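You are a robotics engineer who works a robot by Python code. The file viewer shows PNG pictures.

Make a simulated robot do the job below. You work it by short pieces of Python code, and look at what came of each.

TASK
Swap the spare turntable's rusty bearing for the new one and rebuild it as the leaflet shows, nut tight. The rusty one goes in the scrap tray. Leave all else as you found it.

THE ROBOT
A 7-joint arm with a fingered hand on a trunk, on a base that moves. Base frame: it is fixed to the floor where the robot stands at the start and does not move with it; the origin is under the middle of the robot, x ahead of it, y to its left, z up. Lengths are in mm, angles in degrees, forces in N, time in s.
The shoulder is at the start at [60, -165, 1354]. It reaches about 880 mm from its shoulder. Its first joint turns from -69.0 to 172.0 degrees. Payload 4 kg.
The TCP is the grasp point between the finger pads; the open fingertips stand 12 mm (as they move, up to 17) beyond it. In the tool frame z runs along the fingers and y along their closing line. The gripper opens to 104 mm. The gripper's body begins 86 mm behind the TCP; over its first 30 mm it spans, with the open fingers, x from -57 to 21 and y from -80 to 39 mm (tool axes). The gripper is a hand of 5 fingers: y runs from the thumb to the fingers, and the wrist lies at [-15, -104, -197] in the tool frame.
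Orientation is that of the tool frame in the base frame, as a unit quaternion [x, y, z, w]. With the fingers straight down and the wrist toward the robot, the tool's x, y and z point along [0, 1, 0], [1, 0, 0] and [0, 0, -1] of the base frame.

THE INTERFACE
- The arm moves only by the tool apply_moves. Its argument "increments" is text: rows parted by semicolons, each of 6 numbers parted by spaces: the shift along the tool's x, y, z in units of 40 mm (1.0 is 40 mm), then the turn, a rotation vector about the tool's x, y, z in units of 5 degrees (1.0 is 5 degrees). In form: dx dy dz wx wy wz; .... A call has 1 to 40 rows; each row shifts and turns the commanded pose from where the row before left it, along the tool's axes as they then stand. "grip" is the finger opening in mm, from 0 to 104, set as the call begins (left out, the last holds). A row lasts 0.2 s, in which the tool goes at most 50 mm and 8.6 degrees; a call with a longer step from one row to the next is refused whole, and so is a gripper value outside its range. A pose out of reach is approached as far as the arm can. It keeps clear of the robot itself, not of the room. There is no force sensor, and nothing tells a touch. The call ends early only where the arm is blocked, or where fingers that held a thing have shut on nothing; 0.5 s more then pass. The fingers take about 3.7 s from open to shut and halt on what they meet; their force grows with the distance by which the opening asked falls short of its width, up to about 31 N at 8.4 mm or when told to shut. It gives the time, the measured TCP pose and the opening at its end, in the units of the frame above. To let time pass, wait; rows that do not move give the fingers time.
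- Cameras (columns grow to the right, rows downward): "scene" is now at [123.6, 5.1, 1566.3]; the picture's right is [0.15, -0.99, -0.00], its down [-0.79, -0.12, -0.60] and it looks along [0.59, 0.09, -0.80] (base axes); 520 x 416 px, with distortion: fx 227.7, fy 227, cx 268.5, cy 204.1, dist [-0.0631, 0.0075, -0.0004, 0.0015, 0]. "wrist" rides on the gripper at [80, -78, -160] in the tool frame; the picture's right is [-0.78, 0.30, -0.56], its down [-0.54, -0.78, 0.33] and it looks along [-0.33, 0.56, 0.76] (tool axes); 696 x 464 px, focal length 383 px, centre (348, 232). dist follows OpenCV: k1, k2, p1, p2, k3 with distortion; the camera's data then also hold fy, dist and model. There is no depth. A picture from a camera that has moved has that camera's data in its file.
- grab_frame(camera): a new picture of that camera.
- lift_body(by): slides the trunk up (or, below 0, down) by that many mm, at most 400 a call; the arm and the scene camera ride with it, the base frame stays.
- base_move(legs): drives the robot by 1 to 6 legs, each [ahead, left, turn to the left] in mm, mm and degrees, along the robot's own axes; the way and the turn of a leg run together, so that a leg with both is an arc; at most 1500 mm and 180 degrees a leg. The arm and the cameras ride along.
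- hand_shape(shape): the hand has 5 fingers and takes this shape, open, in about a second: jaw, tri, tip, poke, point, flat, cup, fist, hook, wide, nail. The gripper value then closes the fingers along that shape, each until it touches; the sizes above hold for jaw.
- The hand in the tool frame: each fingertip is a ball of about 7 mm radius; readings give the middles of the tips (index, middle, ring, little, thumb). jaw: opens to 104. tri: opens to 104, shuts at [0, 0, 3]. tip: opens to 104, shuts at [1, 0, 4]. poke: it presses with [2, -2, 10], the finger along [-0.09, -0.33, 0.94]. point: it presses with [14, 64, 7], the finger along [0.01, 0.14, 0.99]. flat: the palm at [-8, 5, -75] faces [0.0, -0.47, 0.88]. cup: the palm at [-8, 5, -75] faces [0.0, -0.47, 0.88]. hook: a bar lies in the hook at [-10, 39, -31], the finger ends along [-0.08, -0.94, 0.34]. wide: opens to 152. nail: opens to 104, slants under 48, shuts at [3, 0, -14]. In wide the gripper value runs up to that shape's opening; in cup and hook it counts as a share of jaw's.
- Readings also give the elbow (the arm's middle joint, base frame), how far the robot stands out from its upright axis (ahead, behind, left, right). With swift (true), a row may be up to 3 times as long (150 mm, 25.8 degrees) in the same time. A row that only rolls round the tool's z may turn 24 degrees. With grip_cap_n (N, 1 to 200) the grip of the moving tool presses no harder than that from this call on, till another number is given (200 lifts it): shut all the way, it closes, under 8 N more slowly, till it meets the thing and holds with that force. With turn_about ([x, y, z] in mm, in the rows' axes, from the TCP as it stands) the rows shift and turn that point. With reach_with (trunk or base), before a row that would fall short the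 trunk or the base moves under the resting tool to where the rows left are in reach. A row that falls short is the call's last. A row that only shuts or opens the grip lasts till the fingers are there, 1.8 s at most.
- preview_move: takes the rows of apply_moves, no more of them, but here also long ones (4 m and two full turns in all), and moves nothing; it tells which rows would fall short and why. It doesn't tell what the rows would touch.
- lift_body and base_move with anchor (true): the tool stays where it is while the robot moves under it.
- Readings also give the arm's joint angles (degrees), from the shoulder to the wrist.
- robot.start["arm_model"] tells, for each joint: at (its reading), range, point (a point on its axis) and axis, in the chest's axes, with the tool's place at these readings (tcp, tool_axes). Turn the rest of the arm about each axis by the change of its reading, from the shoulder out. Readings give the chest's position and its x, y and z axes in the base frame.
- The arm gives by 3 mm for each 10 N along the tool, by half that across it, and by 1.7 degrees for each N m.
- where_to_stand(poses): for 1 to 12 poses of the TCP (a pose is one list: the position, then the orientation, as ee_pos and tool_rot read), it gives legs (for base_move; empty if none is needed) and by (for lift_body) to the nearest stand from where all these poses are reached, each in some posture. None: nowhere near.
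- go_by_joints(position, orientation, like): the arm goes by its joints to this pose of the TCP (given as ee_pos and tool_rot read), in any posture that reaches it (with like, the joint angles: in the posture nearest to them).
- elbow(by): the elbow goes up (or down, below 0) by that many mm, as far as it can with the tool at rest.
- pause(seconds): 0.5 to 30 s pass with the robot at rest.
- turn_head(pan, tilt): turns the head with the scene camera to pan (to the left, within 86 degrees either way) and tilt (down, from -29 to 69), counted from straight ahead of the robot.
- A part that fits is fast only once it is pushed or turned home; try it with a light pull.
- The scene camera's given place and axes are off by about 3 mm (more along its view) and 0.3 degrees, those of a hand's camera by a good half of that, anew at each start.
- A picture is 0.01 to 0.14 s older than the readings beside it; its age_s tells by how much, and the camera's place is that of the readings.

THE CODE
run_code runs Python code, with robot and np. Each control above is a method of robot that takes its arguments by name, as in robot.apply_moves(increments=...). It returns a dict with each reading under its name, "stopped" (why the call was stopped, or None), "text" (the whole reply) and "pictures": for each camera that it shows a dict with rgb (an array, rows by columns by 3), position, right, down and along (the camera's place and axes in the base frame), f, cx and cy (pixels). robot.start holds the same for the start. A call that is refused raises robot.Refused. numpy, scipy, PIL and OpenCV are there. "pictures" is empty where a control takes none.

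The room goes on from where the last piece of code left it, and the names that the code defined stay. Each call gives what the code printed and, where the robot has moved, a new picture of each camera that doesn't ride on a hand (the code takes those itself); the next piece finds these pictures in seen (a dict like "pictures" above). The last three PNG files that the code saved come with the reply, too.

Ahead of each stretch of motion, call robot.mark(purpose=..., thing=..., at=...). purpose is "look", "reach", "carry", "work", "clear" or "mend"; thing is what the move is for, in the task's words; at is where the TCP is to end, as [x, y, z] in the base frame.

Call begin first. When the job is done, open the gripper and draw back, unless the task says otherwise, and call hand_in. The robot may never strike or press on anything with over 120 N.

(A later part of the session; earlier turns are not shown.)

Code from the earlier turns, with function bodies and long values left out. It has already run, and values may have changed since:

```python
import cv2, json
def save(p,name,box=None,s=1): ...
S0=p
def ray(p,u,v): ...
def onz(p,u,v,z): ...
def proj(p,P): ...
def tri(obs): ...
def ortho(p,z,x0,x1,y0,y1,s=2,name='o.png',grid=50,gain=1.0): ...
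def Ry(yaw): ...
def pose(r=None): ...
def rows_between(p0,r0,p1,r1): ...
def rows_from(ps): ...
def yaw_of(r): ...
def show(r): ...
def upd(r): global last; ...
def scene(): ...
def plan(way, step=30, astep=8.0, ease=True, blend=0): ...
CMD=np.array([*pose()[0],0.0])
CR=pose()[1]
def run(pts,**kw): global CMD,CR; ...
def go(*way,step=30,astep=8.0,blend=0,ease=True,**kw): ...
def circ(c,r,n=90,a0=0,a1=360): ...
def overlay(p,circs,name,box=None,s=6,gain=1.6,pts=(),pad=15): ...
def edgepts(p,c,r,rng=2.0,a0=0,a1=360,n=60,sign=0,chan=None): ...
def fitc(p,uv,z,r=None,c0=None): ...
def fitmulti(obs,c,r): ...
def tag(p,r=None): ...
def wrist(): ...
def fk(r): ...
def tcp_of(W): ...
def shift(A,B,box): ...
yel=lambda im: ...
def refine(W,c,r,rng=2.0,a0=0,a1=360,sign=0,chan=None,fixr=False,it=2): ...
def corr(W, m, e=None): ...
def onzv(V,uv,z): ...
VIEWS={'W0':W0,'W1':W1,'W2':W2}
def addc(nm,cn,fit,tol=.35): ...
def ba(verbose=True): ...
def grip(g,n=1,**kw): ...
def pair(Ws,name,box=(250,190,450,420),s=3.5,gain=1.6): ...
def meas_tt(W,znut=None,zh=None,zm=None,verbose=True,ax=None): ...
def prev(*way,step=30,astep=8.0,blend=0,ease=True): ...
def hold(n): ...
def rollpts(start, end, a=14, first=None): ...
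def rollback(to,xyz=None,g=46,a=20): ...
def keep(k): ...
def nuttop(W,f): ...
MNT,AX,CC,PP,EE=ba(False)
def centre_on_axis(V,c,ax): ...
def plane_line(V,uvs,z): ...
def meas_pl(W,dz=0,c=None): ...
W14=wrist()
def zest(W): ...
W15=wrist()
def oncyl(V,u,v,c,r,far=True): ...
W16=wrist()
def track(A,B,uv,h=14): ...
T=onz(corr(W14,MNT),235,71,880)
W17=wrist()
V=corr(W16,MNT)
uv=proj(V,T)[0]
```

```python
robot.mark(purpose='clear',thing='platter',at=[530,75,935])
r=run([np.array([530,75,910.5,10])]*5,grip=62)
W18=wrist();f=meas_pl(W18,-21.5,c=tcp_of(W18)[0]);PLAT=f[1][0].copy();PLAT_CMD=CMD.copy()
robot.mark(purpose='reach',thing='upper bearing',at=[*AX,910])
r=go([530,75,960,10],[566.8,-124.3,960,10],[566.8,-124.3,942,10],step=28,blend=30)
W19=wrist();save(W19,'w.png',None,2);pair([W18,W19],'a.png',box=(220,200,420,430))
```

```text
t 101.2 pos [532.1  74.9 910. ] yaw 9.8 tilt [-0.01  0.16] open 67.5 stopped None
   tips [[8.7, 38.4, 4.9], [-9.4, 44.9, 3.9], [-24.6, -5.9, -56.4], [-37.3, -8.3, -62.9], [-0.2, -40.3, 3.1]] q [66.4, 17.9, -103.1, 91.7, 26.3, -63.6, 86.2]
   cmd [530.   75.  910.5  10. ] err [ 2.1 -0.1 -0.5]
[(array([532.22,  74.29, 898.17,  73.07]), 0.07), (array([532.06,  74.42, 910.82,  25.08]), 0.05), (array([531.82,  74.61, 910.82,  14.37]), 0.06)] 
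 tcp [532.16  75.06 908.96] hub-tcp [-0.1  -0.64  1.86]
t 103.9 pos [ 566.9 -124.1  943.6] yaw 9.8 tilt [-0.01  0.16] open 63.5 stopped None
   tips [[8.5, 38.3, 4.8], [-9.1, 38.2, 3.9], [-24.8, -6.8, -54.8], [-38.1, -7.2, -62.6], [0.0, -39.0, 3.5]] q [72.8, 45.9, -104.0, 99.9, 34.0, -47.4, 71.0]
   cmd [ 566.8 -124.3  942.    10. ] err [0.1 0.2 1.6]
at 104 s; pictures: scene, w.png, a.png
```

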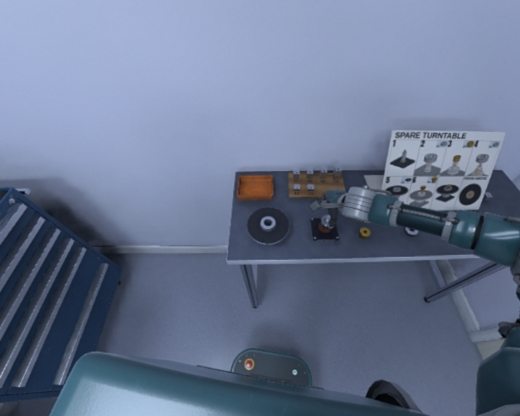

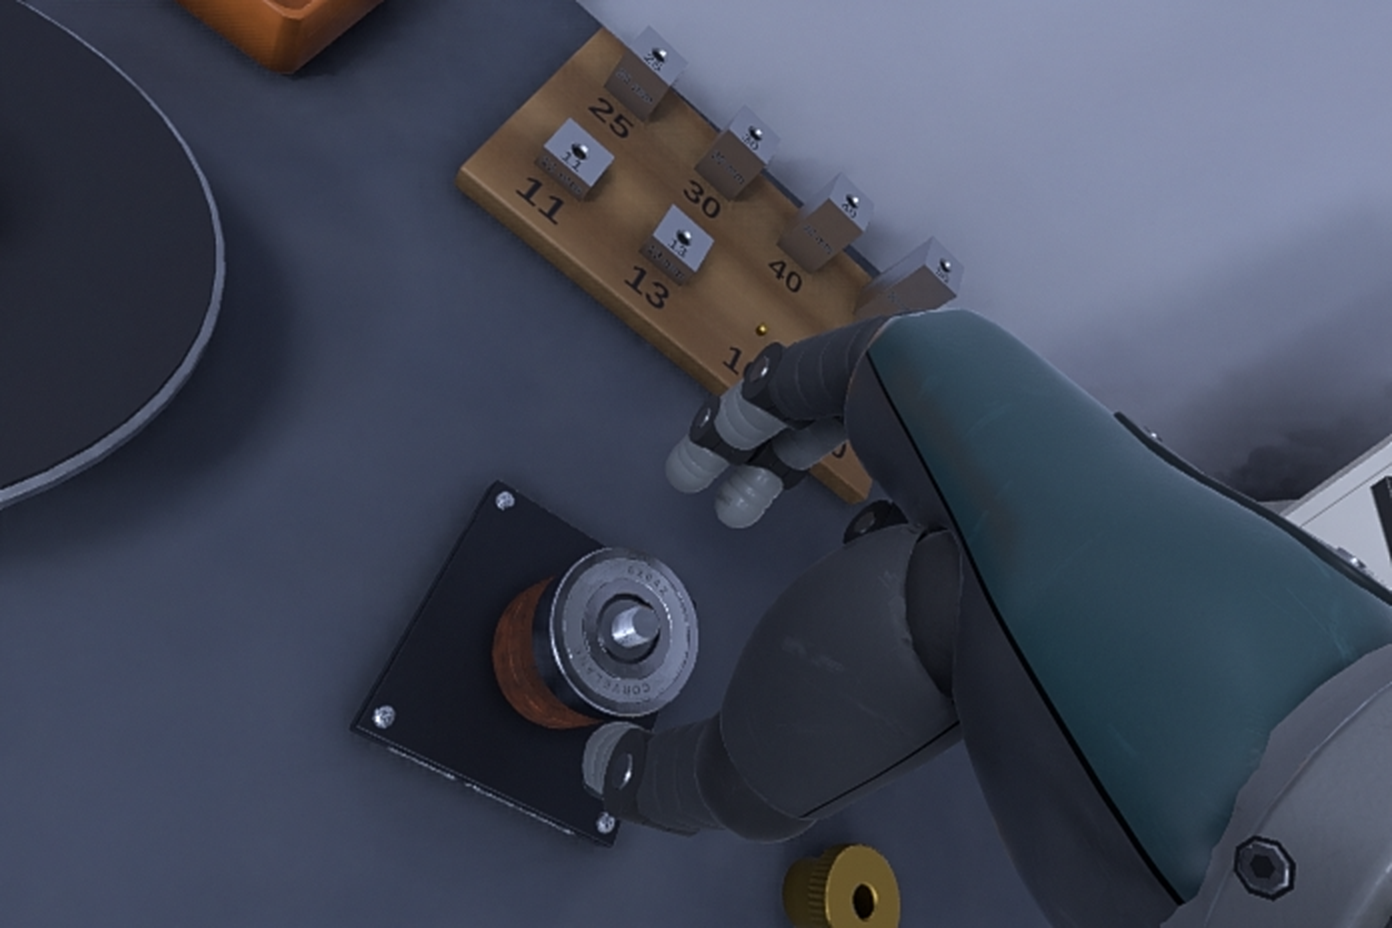

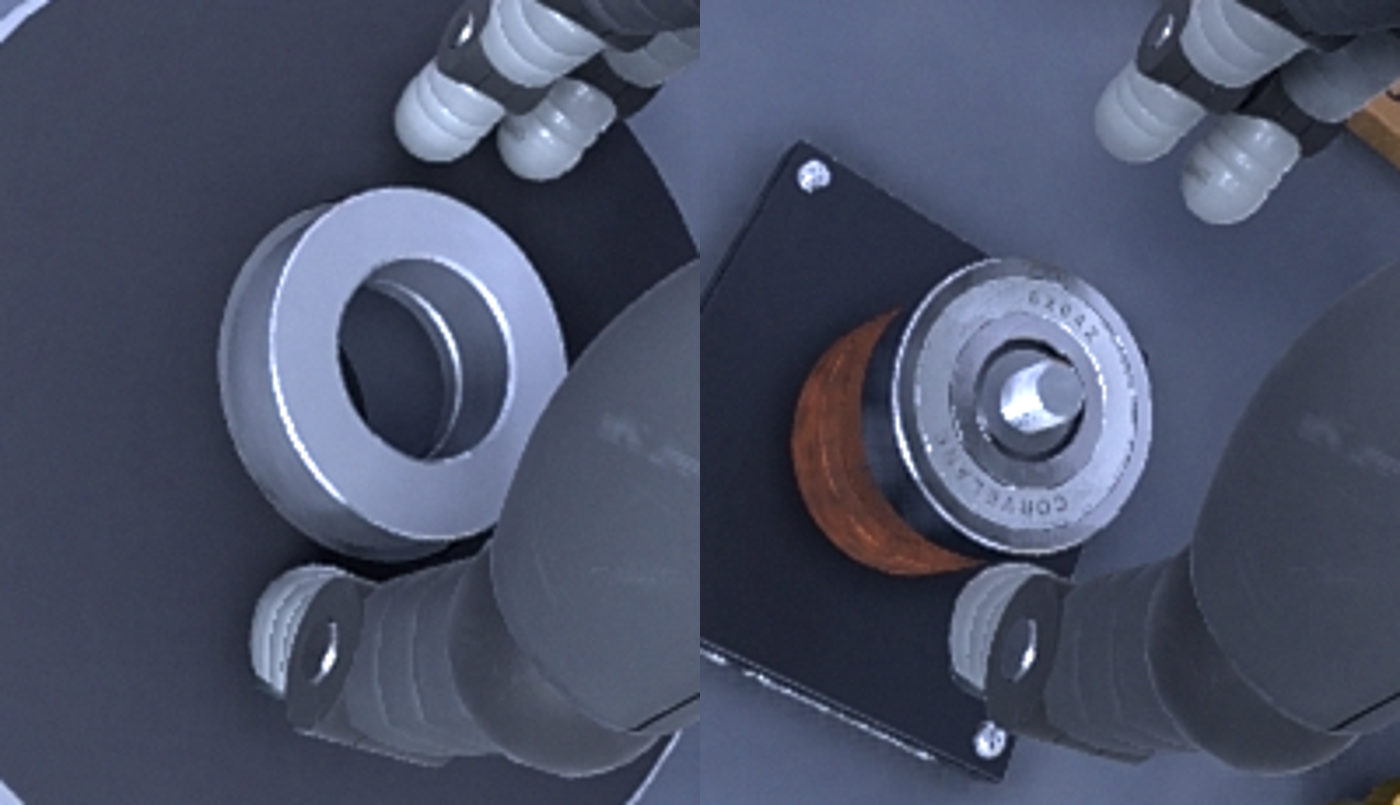

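```python
V=corr(W19,MNT);print(V['t'])
b=refine(V,[*AX,913.5],23.3,2.5,sign=-1,it=3);print(b[:2])
tp=onz(V,220+(1060-700)/3.5-.36,200+393/3.5-.36,924.1);print('tip',tp)
red=lambda im: im[...,0]-im[...,2]
def blob(W,uv,h=7):
    u,v=int(round(uv[0])),int(round(uv[1]))
    for _ in range(3):
        g=W['rgb'].astype(float).mean(2)[v-h:v+h+1,u-h:u+h+1];yy,xx=np.mgrid[-h:h+1,-h:h+1]
        disk=(xx**2+yy**2<=h*h)
        lo=np.percentile(g[disk],15);m=np.clip((g-lo-12)/25,0,1)*disk
        c=np.array([u+(m*xx).sum()/m.sum(),v+(m*yy).sum()/m.sum()]);u,v=int(round(c[0])),int(round(c[1]))
    return c
su=[blob(W19,x) for x in ((252,250),(192,358),(302.5,411))];print(su)
for z in (858,860,862):
    P=[onz(V,*x,z) for x in su];print(z,P,(P[0]+P[2])/2,np.linalg.norm(P[0]-P[1]),np.linalg.norm(P[2]-P[1]))
c=b[0]
overlay(V,[c,[*c[:2],899.5,23.5],[*c[:2],881,23.5],[*c[:2],867,23.5],[*c[:2],924.1,4.2],[*c[:2],913.5,10]],'a.png',s=9,gain=1.7,pad=6)
```

```text
[ 568.72 -123.49  943.53]
(array([ 568.84, -125.59,  913.5 ,   23.65]), np.float64(0.0659753772264029))
tip [ 567.99 -125.83  924.1 ]
[array([251.96, 249.66]), array([191.47, 357.83]), array([302.47, 411.14])]
858 [array([603.16, -81.05, 858.  ]), array([524.67, -93.61, 858.  ]), array([ 537.18, -172.28,  858.  ])] [ 570.17 -126.66  858.  ] 79.48930545295975 79.65541031029188
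860 [array([602.15, -80.88, 860.  ]), array([524.3 , -93.34, 860.  ]), array([ 536.7 , -171.37,  860.  ])] [ 569.43 -126.13  860.  ] 78.84534392322118 79.01010312609809
862 [array([601.14, -80.71, 862.  ]), array([523.92, -93.07, 862.  ]), array([ 536.22, -170.46,  862.  ])] [ 568.68 -125.59  862.  ] 78.20138239348262 78.36479594190426
at 104 s; pictures: a.png
```

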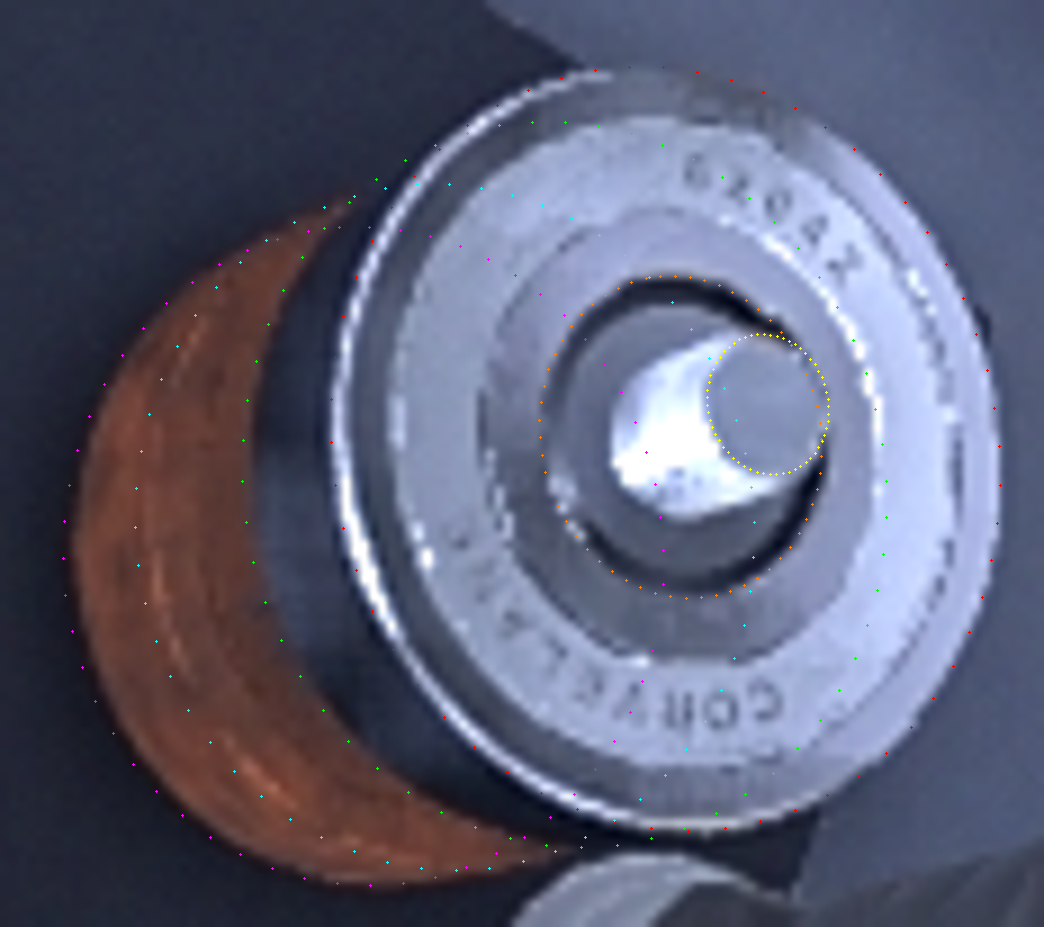

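```python
SCR=np.array([onz(V,*x,862) for x in su]);SAX=(SCR[0]+SCR[2])[:2]/2
def meas_b(W,z=None,c=None,r=23.4,rng=2.5,verbose=True):
    V=corr(W,MNT);W['use']=V
    z=V['t'][2]+1 if z is None else z;c=V['t'] if c is None else c
    b=refine(V,[*c[:2],z],r,rng,sign=-1,it=3)
    if verbose: print('bearing',b[0],round(float(b[1]),2),'tcp',V['t'],'rel',b[0][:3]-V['t'])
    return b[0]
r=go([566.9,-126.3,935,10],[566.9,-126.3,912.3,10],step=12)
W20=wrist();meas_b(W20,913.3)
grip(22)
W21=wrist();meas_b(W21,913.3);B1_CMD=CMD.copy()
robot.mark(purpose='carry',thing='upper bearing',at=[565,-335,864])
r=go([*CMD[:2],950,10],step=8)
W22=wrist();meas_b(W22);pair([W20,W21,W22],'a.png',box=(240,200,410,430),s=3)
```

```text
t 105.2 pos [ 566.6 -125.9  913.1] yaw 9.8 tilt [-0.1   0.24] open 63.5 stopped None
   tips [[8.5, 38.3, 4.8], [-9.1, 38.2, 3.9], [-24.8, -6.8, -54.8], [-38.1, -7.2, -62.6], [0.0, -39.0, 3.5]] q [69.6, 44.2, -104.6, 96.0, 30.6, -44.4, 72.9]
   cmd [ 566.9 -126.3  912.3   10. ] err [-0.3  0.4  0.8]
bearing [ 569.21 -126.4   913.3    23.83] 0.07 tcp [ 568.89 -126.64  913.06] rel [0.33 0.24 0.24]
t 106.5 pos [ 566.5 -126.1  912.7] yaw 9.7 tilt [-0.01  0.16] open 35.7 stopped None
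   tips [[9.9, 25.7, 4.1], [-8.2, 26.2, 3.7], [-24.8, -6.3, -60.4], [-36.0, -8.1, -65.7], [-0.1, -28.4, 3.7]] q [69.6, 44.2, -104.7, 95.9, 30.6, -44.4, 72.9]
   cmd [ 566.9 -126.3  912.3   10. ] err [-0.4  0.2  0.4]
bearing [ 568.59 -126.37  913.3    23.72] 0.08 tcp [ 568.86 -126.81  912.6 ] rel [-0.27  0.44  0.7 ]
t 108.3 pos [ 568.3 -127.   949.1] yaw 9.8 tilt [-0.1   0.24] open 33.3 stopped None
   tips [[7.8, 25.3, 4.0], [-9.8, 25.0, 3.6], [-25.6, -4.5, -65.1], [-36.2, -6.1, -69.8], [1.4, -28.5, 2.7]] q [73.1, 46.5, -103.6, 100.2, 34.7, -47.5, 70.2]
   cmd [ 566.9 -126.3  950.    10. ] err [ 1.4 -0.7 -0.9]
bearing [ 569.01 -128.29  950.89   23.65] 0.08 tcp [ 568.95 -128.42  949.89] rel [0.06 0.13 1.  ]
at 108 s; pictures: scene, a.png
```

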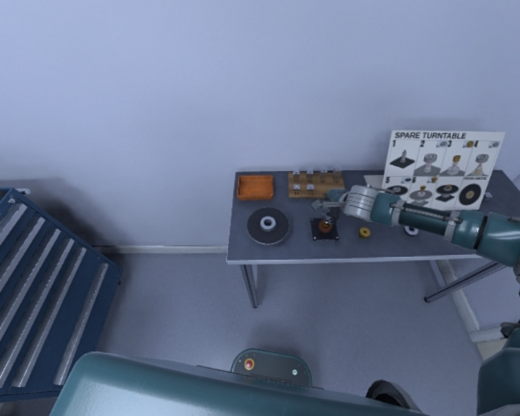

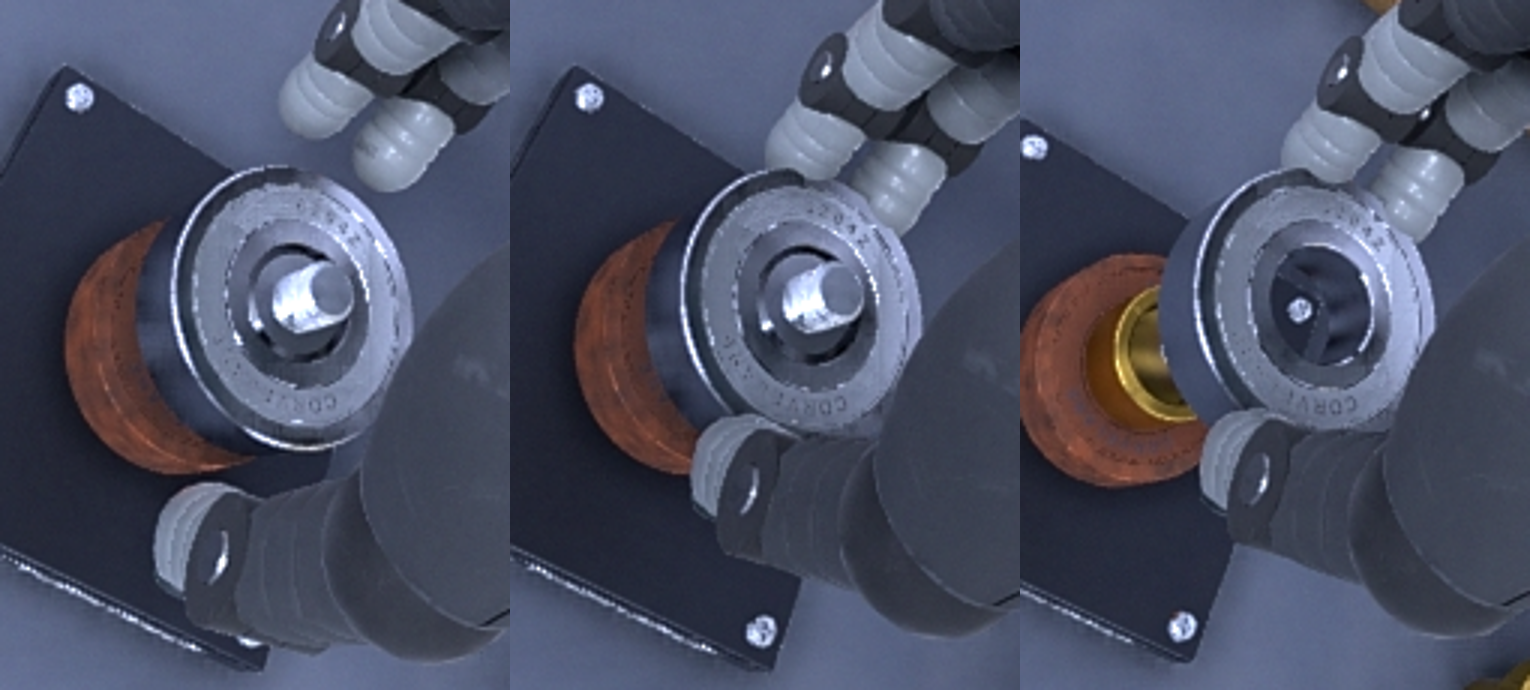

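```python
def down_to(xyz,yaw,via,step=28,blend=30,fine=(8,4,2.5,1.5)):
    # flowing path over the via points, slowing on the last straight piece down
    top=[xyz[0],xyz[1],xyz[2]+sum(fine),yaw]
    pts=plan([CMD]+list(via)+[top],step=step,blend=blend);z=top[2]
    for d in fine: z-=d;pts.append(np.array([xyz[0],xyz[1],z,yaw]))
    return pts
r=run(down_to([565,-345,863.3],10,[[565,-345,945,10]]))
W23=wrist();meas_b(W23);print(zest(W23));pair([W22,W23],'a.png')
```

```text
t 111.4 pos [ 566.  -348.3  864.7] yaw 9.8 tilt [0. 0.] open 33.0 stopped None
   tips [[7.8, 25.3, 4.0], [-9.8, 25.0, 3.6], [-25.6, -4.5, -65.1], [-36.2, -6.1, -69.8], [-1.1, -27.8, 2.7]] q [69.6, 59.0, -113.4, 77.5, 54.2, -13.7, 41.7]
   cmd [ 565.  -345.   863.3   10. ] err [ 1.  -3.3  1.4]
bearing [ 567.11 -347.93  864.73   22.01] 0.16 tcp [ 566.68 -348.77  863.73] rel [0.43 0.84 1.  ]
[1.4  0.43 2.34]
at 111 s; pictures: scene, a.png
```

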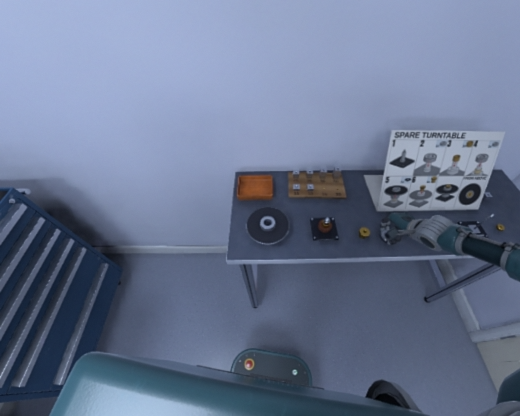

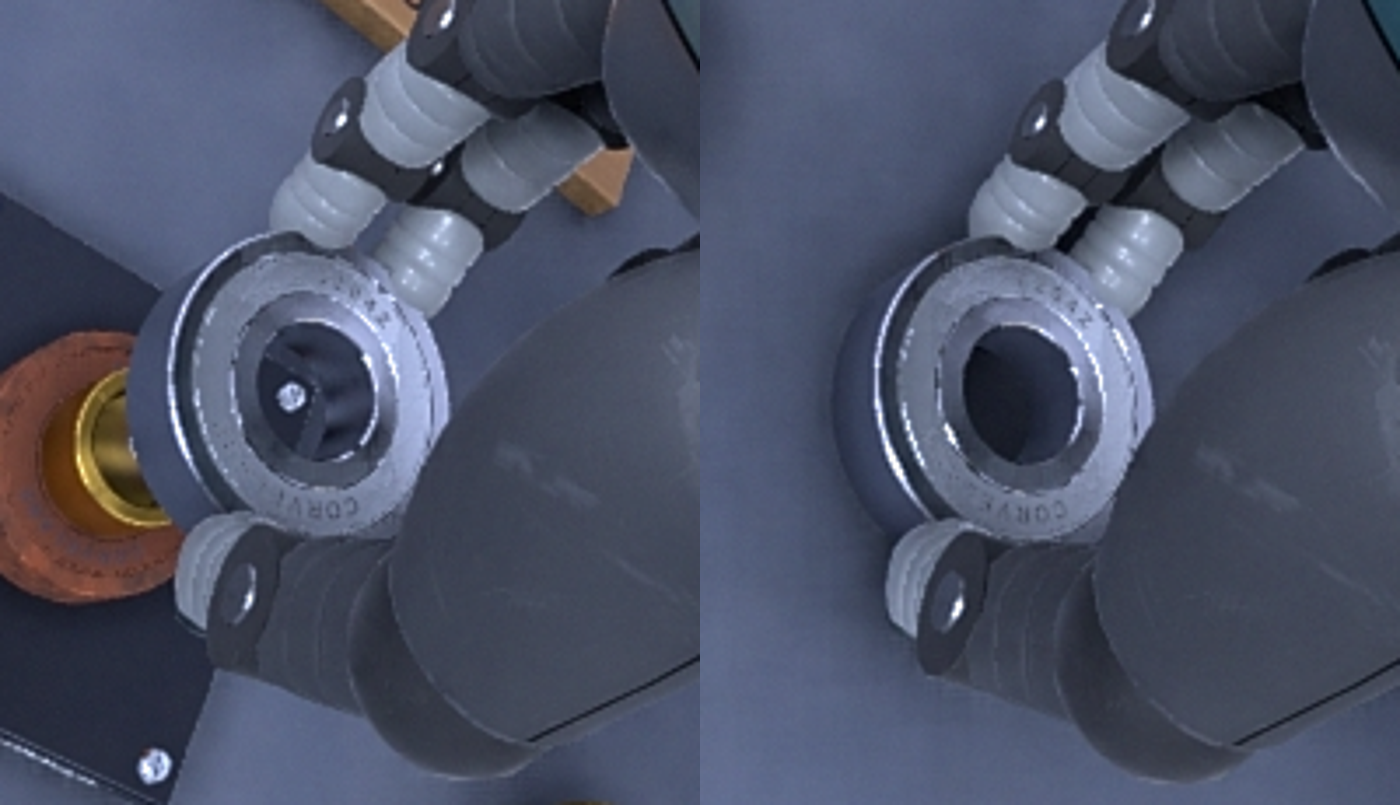

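```python
robot.mark(purpose='clear',thing='upper bearing',at=[565,-345,890])
r=run([np.array([565,-345,z,10]) for z in (864,864.5,864.5,864.5)],grip=56)
W24=wrist();B1=meas_b(W24,865);B1_PL=CMD.copy()
robot.mark(purpose='reach',thing='spacer',at=[*AX,898])
r=go([565,-345,950,10],[566.9,-125,950,10],[566.9,-125,925,10],step=28,blend=30)
W25=wrist();pair([W24,W25],'a.png',box=(220,200,420,430))
def meas_ax(W,verbose=True,which=(0,1,2)):
    # spindle axis relative to the TCP, from the base's screws
    V=corr(W,MNT);W['use']=V;D=[]
    for i in which:
        uv=blob(W,proj(V,SCR[i])[0],8);D.append(onz(V,*uv,862)[:2]-SCR[i][:2])
    D=np.array(D);ax=SAX+np.median(D,0)
    if verbose: print('screws',D.round(2).tolist(),'axis',ax,'tcp',V['t'],'axis-tcp',ax-V['t'][:2])
    return ax
ax=meas_ax(W25);V=W25['use']
s_=refine(V,[*ax,899.5],13,2,sign=-1,it=3);print(s_[:2])
overlay(V,[s_[0],[*ax,883,13],[*ax,883,23.5],[*ax,869,23.5],[*ax,924.1,4.2],[*ax,912,9]],'b.png',s=8,gain=1.7,pad=6)
```

```text
t 113.7 pos [ 565.9 -347.   866.4] yaw 9.8 tilt [-0.07 -0.09] open 56.0 stopped None
   tips [[8.0, 35.2, 4.0], [-8.3, 35.0, 4.6], [-25.0, -6.9, -54.9], [-36.0, -7.9, -61.9], [-0.1, -36.6, 3.1]] q [69.3, 59.2, -112.9, 78.0, 53.5, -14.1, 42.1]
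   cmd [ 565.  -345.   864.5   10. ] err [ 0.9 -2.   1.9]
bearing [ 565.96 -349.33  865.     23.71] 0.07 tcp [ 565.7  -347.54  864.28] rel [ 0.27 -1.79  0.72]
t 116.7 pos [ 566.3 -125.8  924. ] yaw 9.8 tilt [-0.07 -0.09] open 56.0 stopped None
   tips [[8.0, 35.2, 4.0], [-8.3, 35.0, 4.6], [-25.0, -6.9, -54.9], [-36.0, -7.9, -61.9], [-0.1, -36.6, 3.1]] q [70.7, 44.9, -104.2, 97.7, 31.9, -46.1, 71.8]
   cmd [ 566.9 -125.   925.    10. ] err [-0.6 -0.8 -1. ]
screws [[-0.45, -1.35], [-0.89, -1.58], [-0.63, -1.57]] axis [ 568.05 -127.15] tcp [ 567.41 -127.22  924.58] axis-tcp [0.63 0.06]
(array([ 567.85, -126.9 ,  899.5 ,   13.72]), np.float64(0.05529346985736794))
at 117 s; pictures: scene, a.png, b.png
```

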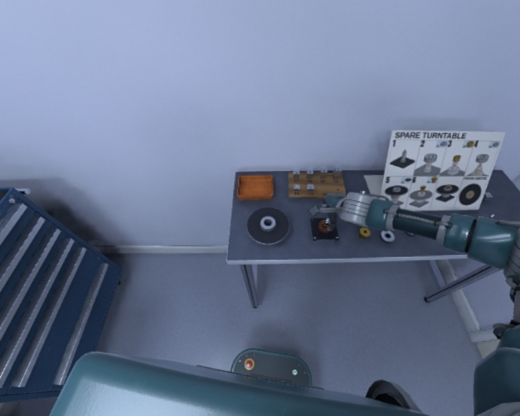

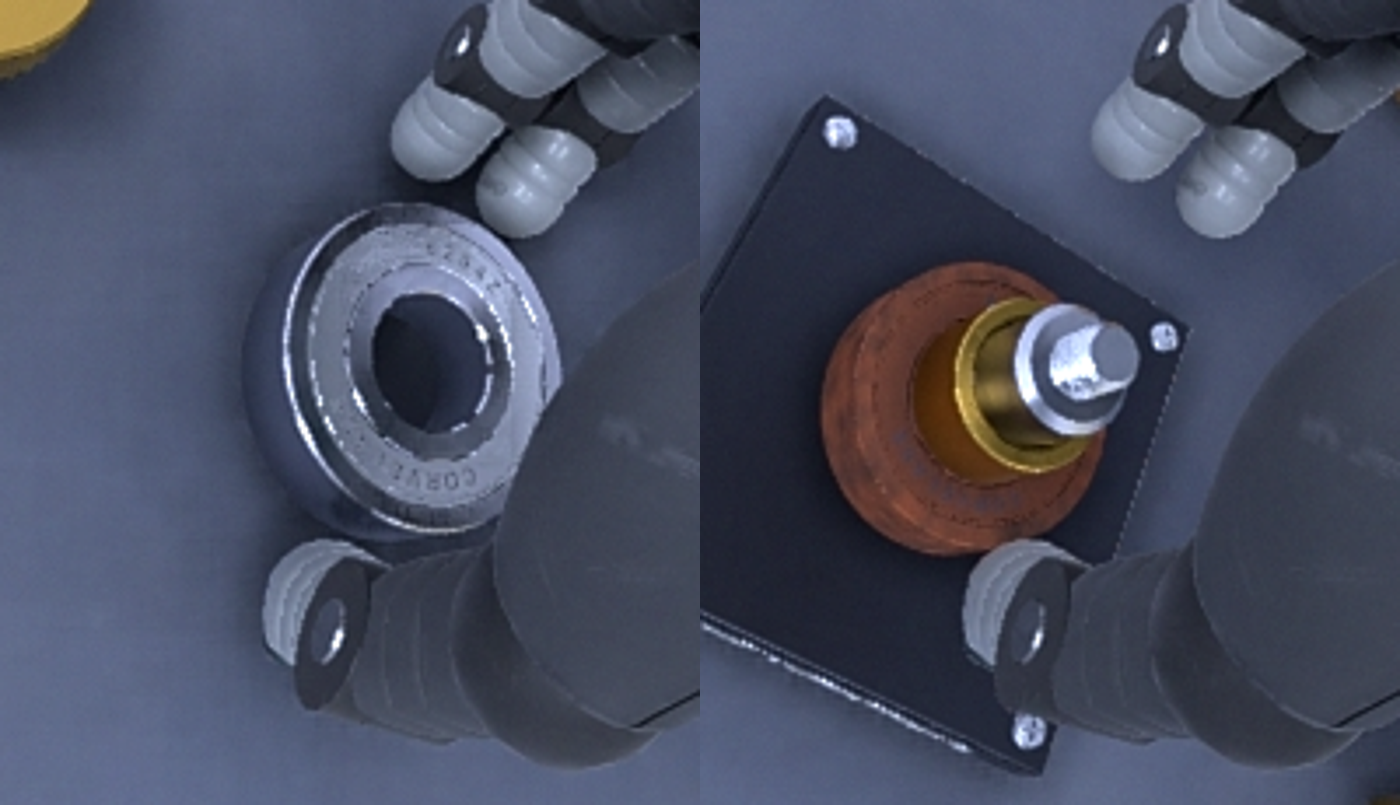

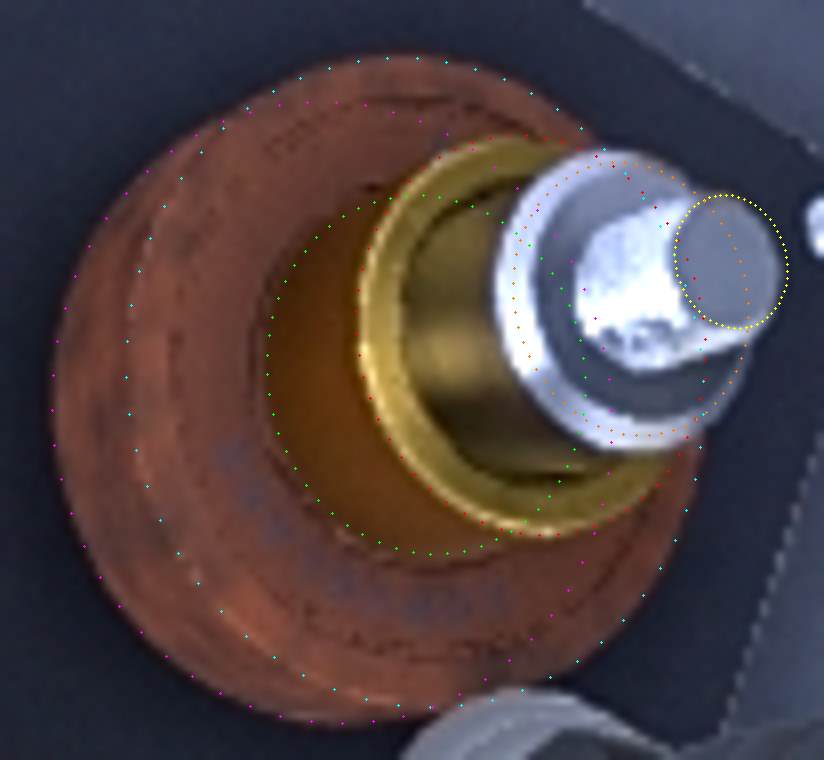

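```python
SCR=np.vstack([SCR,SCR[0]+SCR[2]-SCR[1]])
r=go([567.2,-125,897.5,10],step=10,grip=40)
W26=wrist();meas_ax(W26)
grip(12)
W27=wrist();meas_ax(W27);SP_CMD=CMD.copy()
robot.mark(purpose='carry',thing='spacer',at=[635,-258,865])
r=go([*CMD[:2],950,10],step=9)
W28=wrist();meas_ax(W28);pair([W26,W27,W28],'a.png',box=(260,220,400,400),s=3.6)
```

```text
t 118.5 pos [ 565.8 -126.1  896.2] yaw 9.8 tilt [-0.07 -0.09] open 40.2 stopped None
   tips [[8.9, 26.6, 3.9], [-9.0, 27.1, 3.8], [-25.0, -6.9, -54.9], [-36.6, -8.9, -61.8], [0.5, -28.0, 2.9]] q [68.4, 43.3, -105.3, 94.1, 28.8, -43.4, 74.0]
   cmd [ 567.2 -125.   897.5   10. ] err [-1.4 -1.1 -1.3]
screws [[0.36, -1.25], [0.47, -1.39], [0.49, -1.23]] axis [ 569.15 -126.84] tcp [ 568.81 -127.83  896.54] axis-tcp [0.34 0.99]
t 119.8 pos [ 565.4 -126.4  895.8] yaw 9.8 tilt [-0.07 -0.09] open 20.7 stopped None
   tips [[8.6, 17.0, 4.2], [-9.7, 16.5, 2.7], [-25.5, -7.0, -60.8], [-36.2, -6.5, -67.0], [-0.4, -16.3, 2.0]] q [68.3, 43.3, -105.3, 94.1, 28.8, -43.3, 74.0]
   cmd [ 567.2 -125.   897.5   10. ] err [-1.8 -1.4 -1.7]
screws [[0.67, -1.16], [0.38, -1.38], [0.55, -1.02]] axis [ 569.23 -126.75] tcp [ 568.41 -128.12  896.13] axis-tcp [0.83 1.37]
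t 121.7 pos [ 567.6 -125.7  949.1] yaw 9.8 tilt [-0.16 -0.01] open 18.6 stopped None
   tips [[9.9, 17.6, 3.9], [-8.9, 16.0, 3.1], [-24.0, -4.5, -65.0], [-36.8, -5.4, -71.1], [-0.4, -16.3, 2.0]] q [73.3, 46.2, -103.8, 100.3, 34.8, -47.9, 70.3]
   cmd [ 567.2 -125.   950.    10. ] err [ 0.4 -0.7 -0.9]
screws [[0.18, -1.06], [-0.46, -1.55], [-0.29, -1.57]] axis [ 568.39 -127.13] tcp [ 568.66 -126.95  949.41] axis-tcp [-0.27 -0.19]
at 122 s; pictures: scene, a.png
```

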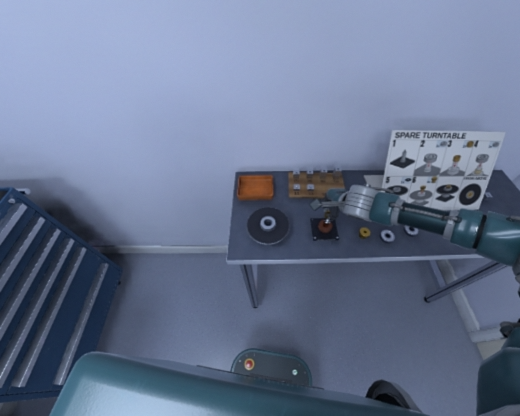

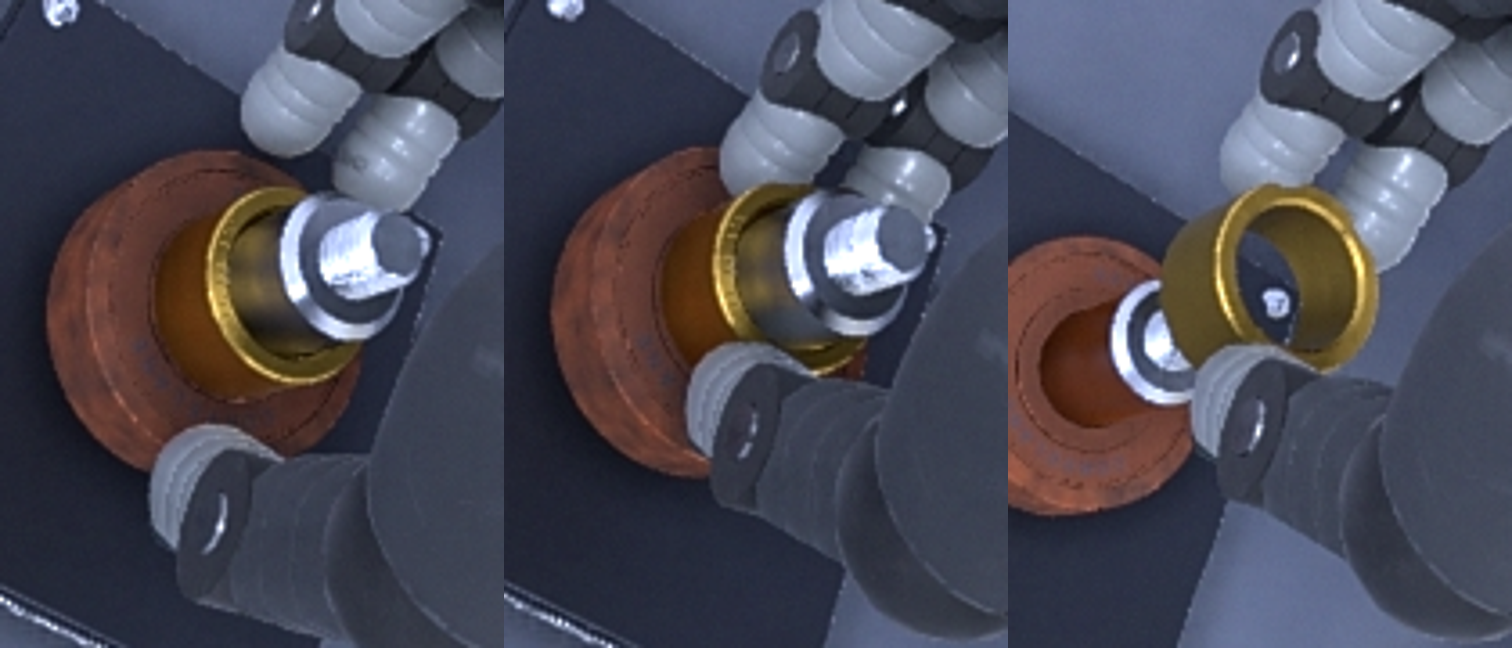

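```python
r=run(down_to([635,-258,863.6],10,[[635,-258,945,10]]))
W29=wrist();print(zest(W29))
robot.mark(purpose='clear',thing='spacer',at=[635,-258,890])
r=run([np.array([635,-258,z,10]) for z in (864,864.5,864.5)],grip=38)
W30=wrist();SP=meas_b(W30,867,r=13.6,rng=2);SP_PL=CMD.copy()
robot.mark(purpose='reach',thing='rusty bearing',at=[*AX,882])
r=go([635,-258,950,10],[567.4,-124.7,950,10],[567.4,-124.7,900,10],step=26,blend=28,grip=60)
W31=wrist();meas_ax(W31);pair([W29,W30,W31],'a.png',box=(250,210,410,420),s=3.2)
```

```text
t 124.5 pos [ 634.3 -259.8  864.8] yaw 9.8 tilt [0. 0.] open 18.7 stopped None
   tips [[8.7, 17.5, 3.6], [-8.9, 16.0, 3.1], [-24.0, -4.5, -65.0], [-36.8, -5.4, -71.1], [0.9, -16.8, 2.8]] q [69.4, 44.5, -109.6, 68.8, 54.8, -20.5, 45.2]
   cmd [ 635.  -258.   863.6   10. ] err [-0.7 -1.8  1.2]
[1.2  0.29 2.68]
t 126.9 pos [ 634.6 -259.1  864. ] yaw 10.0 tilt [-0.07 -0.09] open 39.3 stopped None
   tips [[9.1, 25.5, 4.0], [-10.0, 27.0, 4.4], [-25.0, -6.6, -54.2], [-36.5, -7.9, -62.3], [0.0, -27.7, 2.6]] q [69.3, 44.7, -109.4, 69.1, 54.3, -20.6, 45.5]
   cmd [ 635.  -258.   864.5   10. ] err [-0.4 -1.1 -0.5]
bearing [ 635.98 -257.63  867.     13.63] 0.06 tcp [ 634.76 -258.72  863.67] rel [1.22 1.09 3.33]
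t 129.7 pos [ 567.8 -123.2  898.1] yaw 9.8 tilt [-0.07 -0.09] open 58.9 stopped None
   tips [[9.2, 37.8, 3.8], [-8.8, 37.1, 3.9], [-25.0, -6.6, -54.2], [-36.5, -7.9, -62.3], [0.1, -37.8, 4.0]] q [68.7, 42.9, -105.5, 94.3, 29.0, -43.8, 74.3]
   cmd [ 567.4 -124.7  900.    10. ] err [ 0.4  1.5 -1.9]
screws [[0.3, -0.29], [0.05, -0.49], [0.05, -0.25]] axis [ 568.73 -125.88] tcp [ 568.79 -123.77  898.37] axis-tcp [-0.06 -2.11]
at 130 s; pictures: scene, a.png
```

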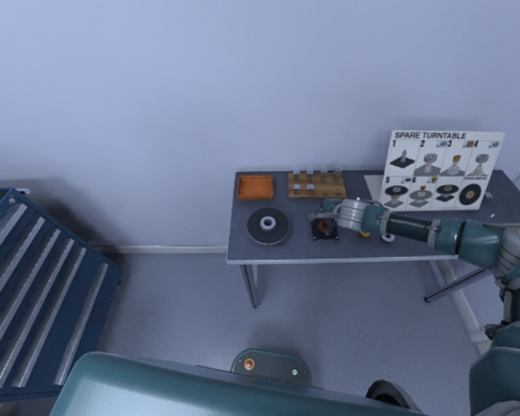

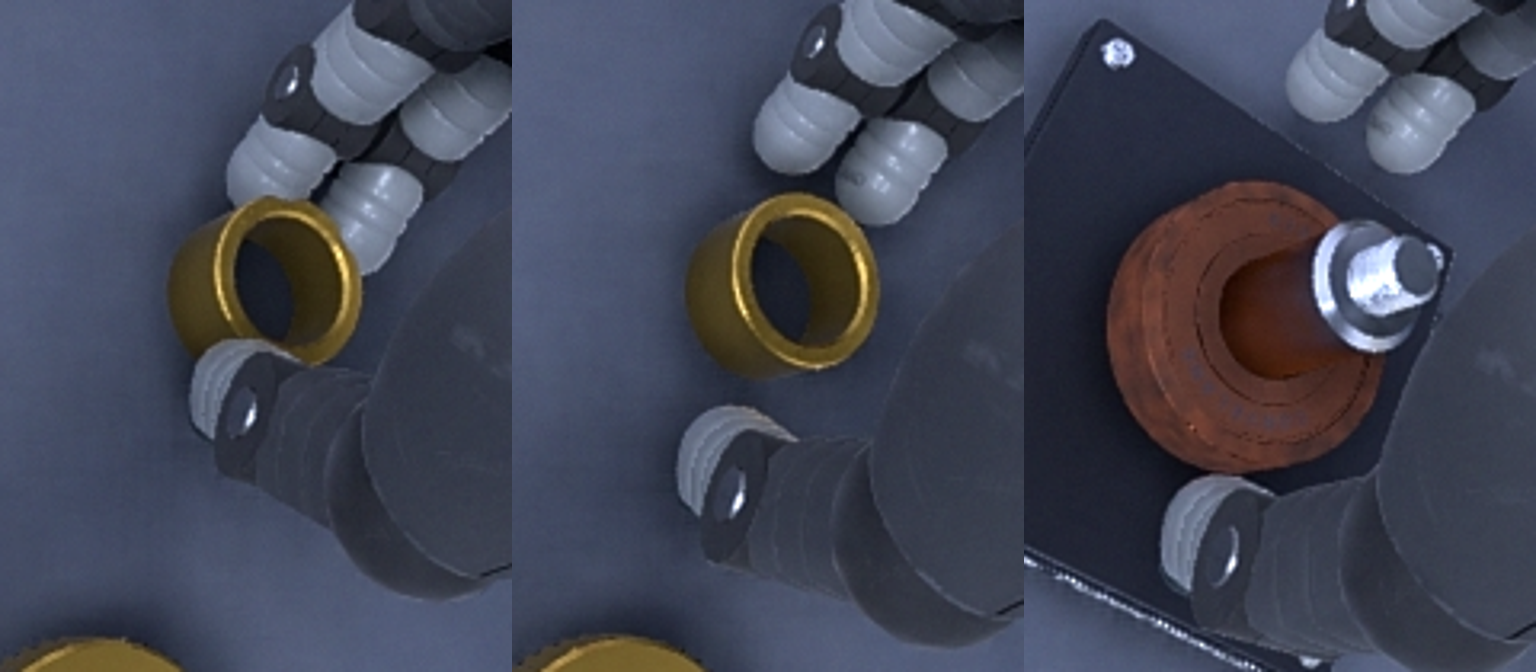

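```python
r=go([567.3,-126.6,882.8,10],step=10)
W32=wrist();meas_ax(W32,which=(0,1))
grip(22)
W33=wrist();meas_ax(W33,which=(0,1));B0_CMD=CMD.copy()
robot.mark(purpose='carry',thing='rusty bearing',at=[720,150,868])
r=go([*CMD[:2],905,10],step=6)
W34=wrist();meas_ax(W34);pair([W32,W33,W34],'a.png',box=(250,210,410,420),s=3.2)
V=corr(W14,MNT)
cs=[((467,142),(88,398)),((572,18),(95,304)),((800,213),(262,303)),((745,359),(263,398))]
for a,b in cs: print(tri([(V,a[0]/2,a[1]/2),(S0,220+b[0]/5-.4,115+b[1]/5-.4)]),onz(V,a[0]/2,a[1]/2,881))
print(onz(V,444/2,186/2,851),onz(V,560/2,64/2,854),onz(V,765/2,238/2,854))
```

```text
t 130.6 pos [ 567.8 -126.3  883.2] yaw 9.8 tilt [-0.07 -0.09] open 58.9 stopped None
   tips [[9.2, 37.8, 3.8], [-8.8, 37.1, 3.9], [-25.0, -6.6, -54.2], [-36.5, -7.9, -62.3], [0.1, -37.8, 4.0]] q [66.7, 42.3, -105.3, 92.1, 27.4, -42.2, 74.7]
   cmd [ 567.3 -126.6  882.8   10. ] err [0.5 0.3 0.4]
screws [[0.37, -0.22], [0.2, -0.37]] axis [ 568.97 -125.88] tcp [ 568.87 -126.93  882.08] axis-tcp [0.1  1.05]
t 132.6 pos [ 567.4 -126.7  883. ] yaw 9.8 tilt [-0.16 -0.01] open 34.5 stopped None
   tips [[9.7, 27.0, 3.8], [-8.8, 27.3, 3.9], [-25.2, -5.0, -64.1], [-37.7, -5.7, -69.6], [0.4, -27.1, 2.7]] q [66.7, 42.4, -105.2, 92.2, 27.3, -42.2, 74.8]
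   cmd [ 567.3 -126.6  882.8   10. ] err [ 0.1 -0.1  0.2]
screws [[0.37, -0.26], [0.22, -0.36]] axis [ 568.98 -125.9 ] tcp [ 568.43 -127.22  881.85] axis-tcp [0.55 1.32]
t 133.9 pos [ 566.9 -127.6  903.5] yaw 10.0 tilt [-0.16 -0.01] open 33.7 stopped None
   tips [[9.7, 27.0, 3.8], [-8.8, 27.3, 3.9], [-24.9, -4.7, -65.8], [-37.7, -5.7, -69.6], [0.4, -27.1, 2.7]] q [68.7, 44.1, -104.7, 95.2, 29.6, -43.9, 73.2]
   cmd [ 567.3 -126.6  905.    10. ] err [-0.4 -1.  -1.5]
screws [[0.22, 0.08], [0.09, -0.07], [0.04, 0.3]] axis [ 568.77 -125.5 ] tcp [ 568.23 -127.2   903.48] axis-tcp [0.54 1.7 ]
(array([643.06, 207.43, 898.68]), [0.09, 0.09]) [660.06 213.38 881.  ]
(array([749.26, 227.76, 888.6 ]), [0.3, 0.3]) [759.9  230.55 881.  ]
(array([775.68,  94.65, 885.16]), [2.14, 2.14]) [784.53  95.24 881.  ]
(array([675.38,  78.35, 884.58]), [1.15, 1.15]) [680.64  77.7  881.  ]
[662.26 214.7  851.  ] [765.67 226.97 854.  ] [786.17  97.57 854.  ]
at 134 s; pictures: scene, a.png
```

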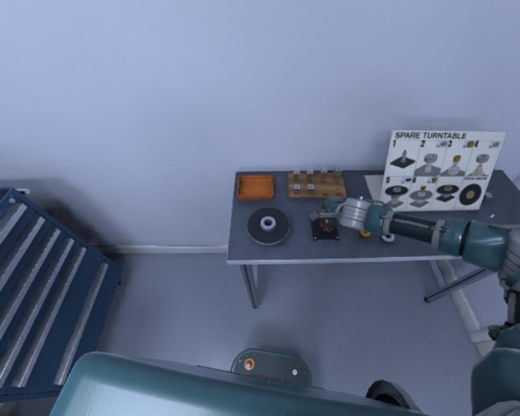

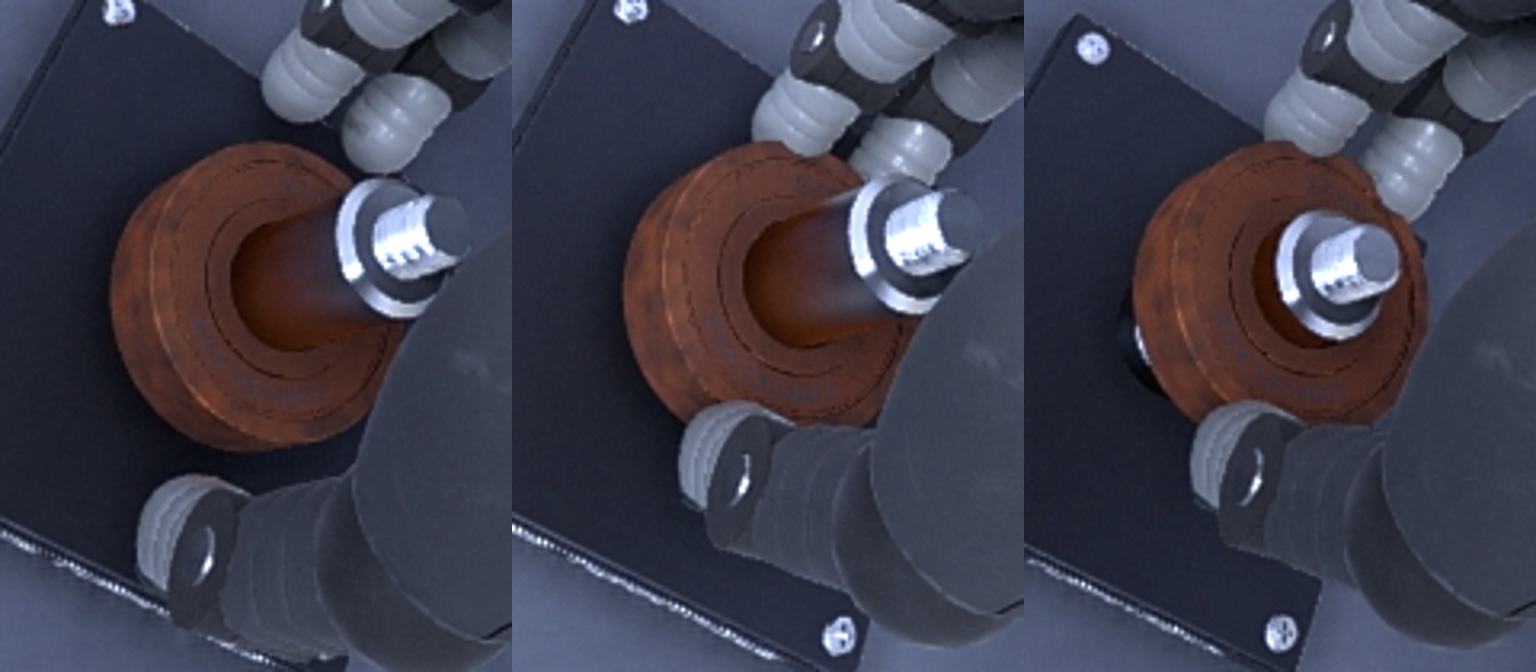

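```python
def prevpts(pts):
    ps=[(CMD[:3],CR)]+[(np.array(a[:3],float),Ry(a[3])) for a in pts[:40]]
    t=robot.preview_move(increments=rows_from(ps))['text'];print(len(pts),t.split('\n')[0]);return t
for x,y,yaw in ((716,130,35),(716,125,20)):
    pts=[[*CMD[:2],960,10],[x,y,1000,yaw]]+[[x,y,z,yaw] for z in (980,960,940,920,900,880,867)]
    prevpts(pts)
```

```text
9 would fall short: row 7, 8, 9 (row 7: the arm is stretched; short by 20.0 mm and 0.0 degrees; the last pose is in reach with the trunk moved by -100.0 mm; with reach_with the robot looks for a place from which the rows are in reach)
9 would fall short: row 8, 9 (row 8: the arm is stretched; short by 19.0 mm and 0.0 degrees; the last pose is in reach with the trunk moved by -50.0 mm; with reach_with the robot looks for a place from which the rows are in reach)
at 134 s; pictures: scene
```

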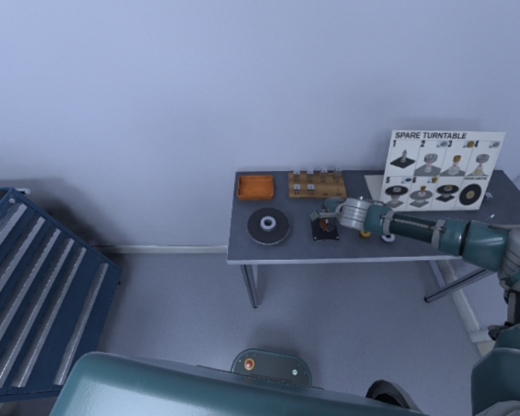

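```python
pts=plan([CMD,[*CMD[:2],942,10]],step=10,ease=False)
pts+=plan([pts[-1],[*CMD[:2],975,10],[720,132,990,25]],step=28,blend=30)
t=prevpts(pts)
if 'every row' in t:
    r=run(pts);W35=wrist();V=corr(W35,MNT)
    TR=[onz(corr(W14,MNT),a[0]/2,a[1]/2,882) for a,b in cs]
    t_=V['t'];overlay(V,[[*t_[:2],882,46],[*t_[:2],854,23.5]],'a.png',box=[140,150,460,464],s=3.5,pts=TR)
    print(r['text'])
```

```text
17 every row is in reach
t 138.4 pos [720.2 131.2 988. ] yaw 25.2 tilt [-0.04  0.16] open 33.7 stopped None
   tips [[9.2, 26.3, 4.4], [-10.5, 26.2, 4.4], [-24.9, -4.7, -65.8], [-37.7, -5.7, -69.6], [0.4, -27.1, 2.7]] q [75.9, -3.8, -96.3, 37.8, 68.8, -41.0, 27.1]
   cmd [720. 132. 990.  25.] err [ 0.2 -0.8 -2. ]
time_s: 138.4
ee_pos: [720.2, 131.2, 988.0]
tool_rot: [0.536, 0.844, 0.001, -0.001]
opening: 33.7
shape: tri
fingertips: [[9.2, 26.3, 4.4], [-10.5, 26.2, 4.4], [-24.9, -4.7, -65.8], [-37.7, -5.7, -69.6], [0.4, -27.1, 2.7]]
joint angles: [75.9, -3.8, -96.3, 37.8, 68.8, -41.0, 27.1]
elbow: [388.0, -122.0, 1268.6]
joints allow a turn about the tool's z of: [40.0, -20.0]
trunk travel left (down, up): [-849.0, 61.0]
robot x, y, heading: [1.7, -0.2, -0.1]
stands out: [784.0, 240.0, 240.0, 240.0]
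chest position: [5.2, -0.4, 1353.9]
chest axes: [[1.0, 0.0, -0.0038], [0.0, 1.0, 0.0006], [0.0038, -0.0006, 1.0]]
head pan, tilt: [8.7, 53.3]
at 138 s; pictures: scene, a.png
```

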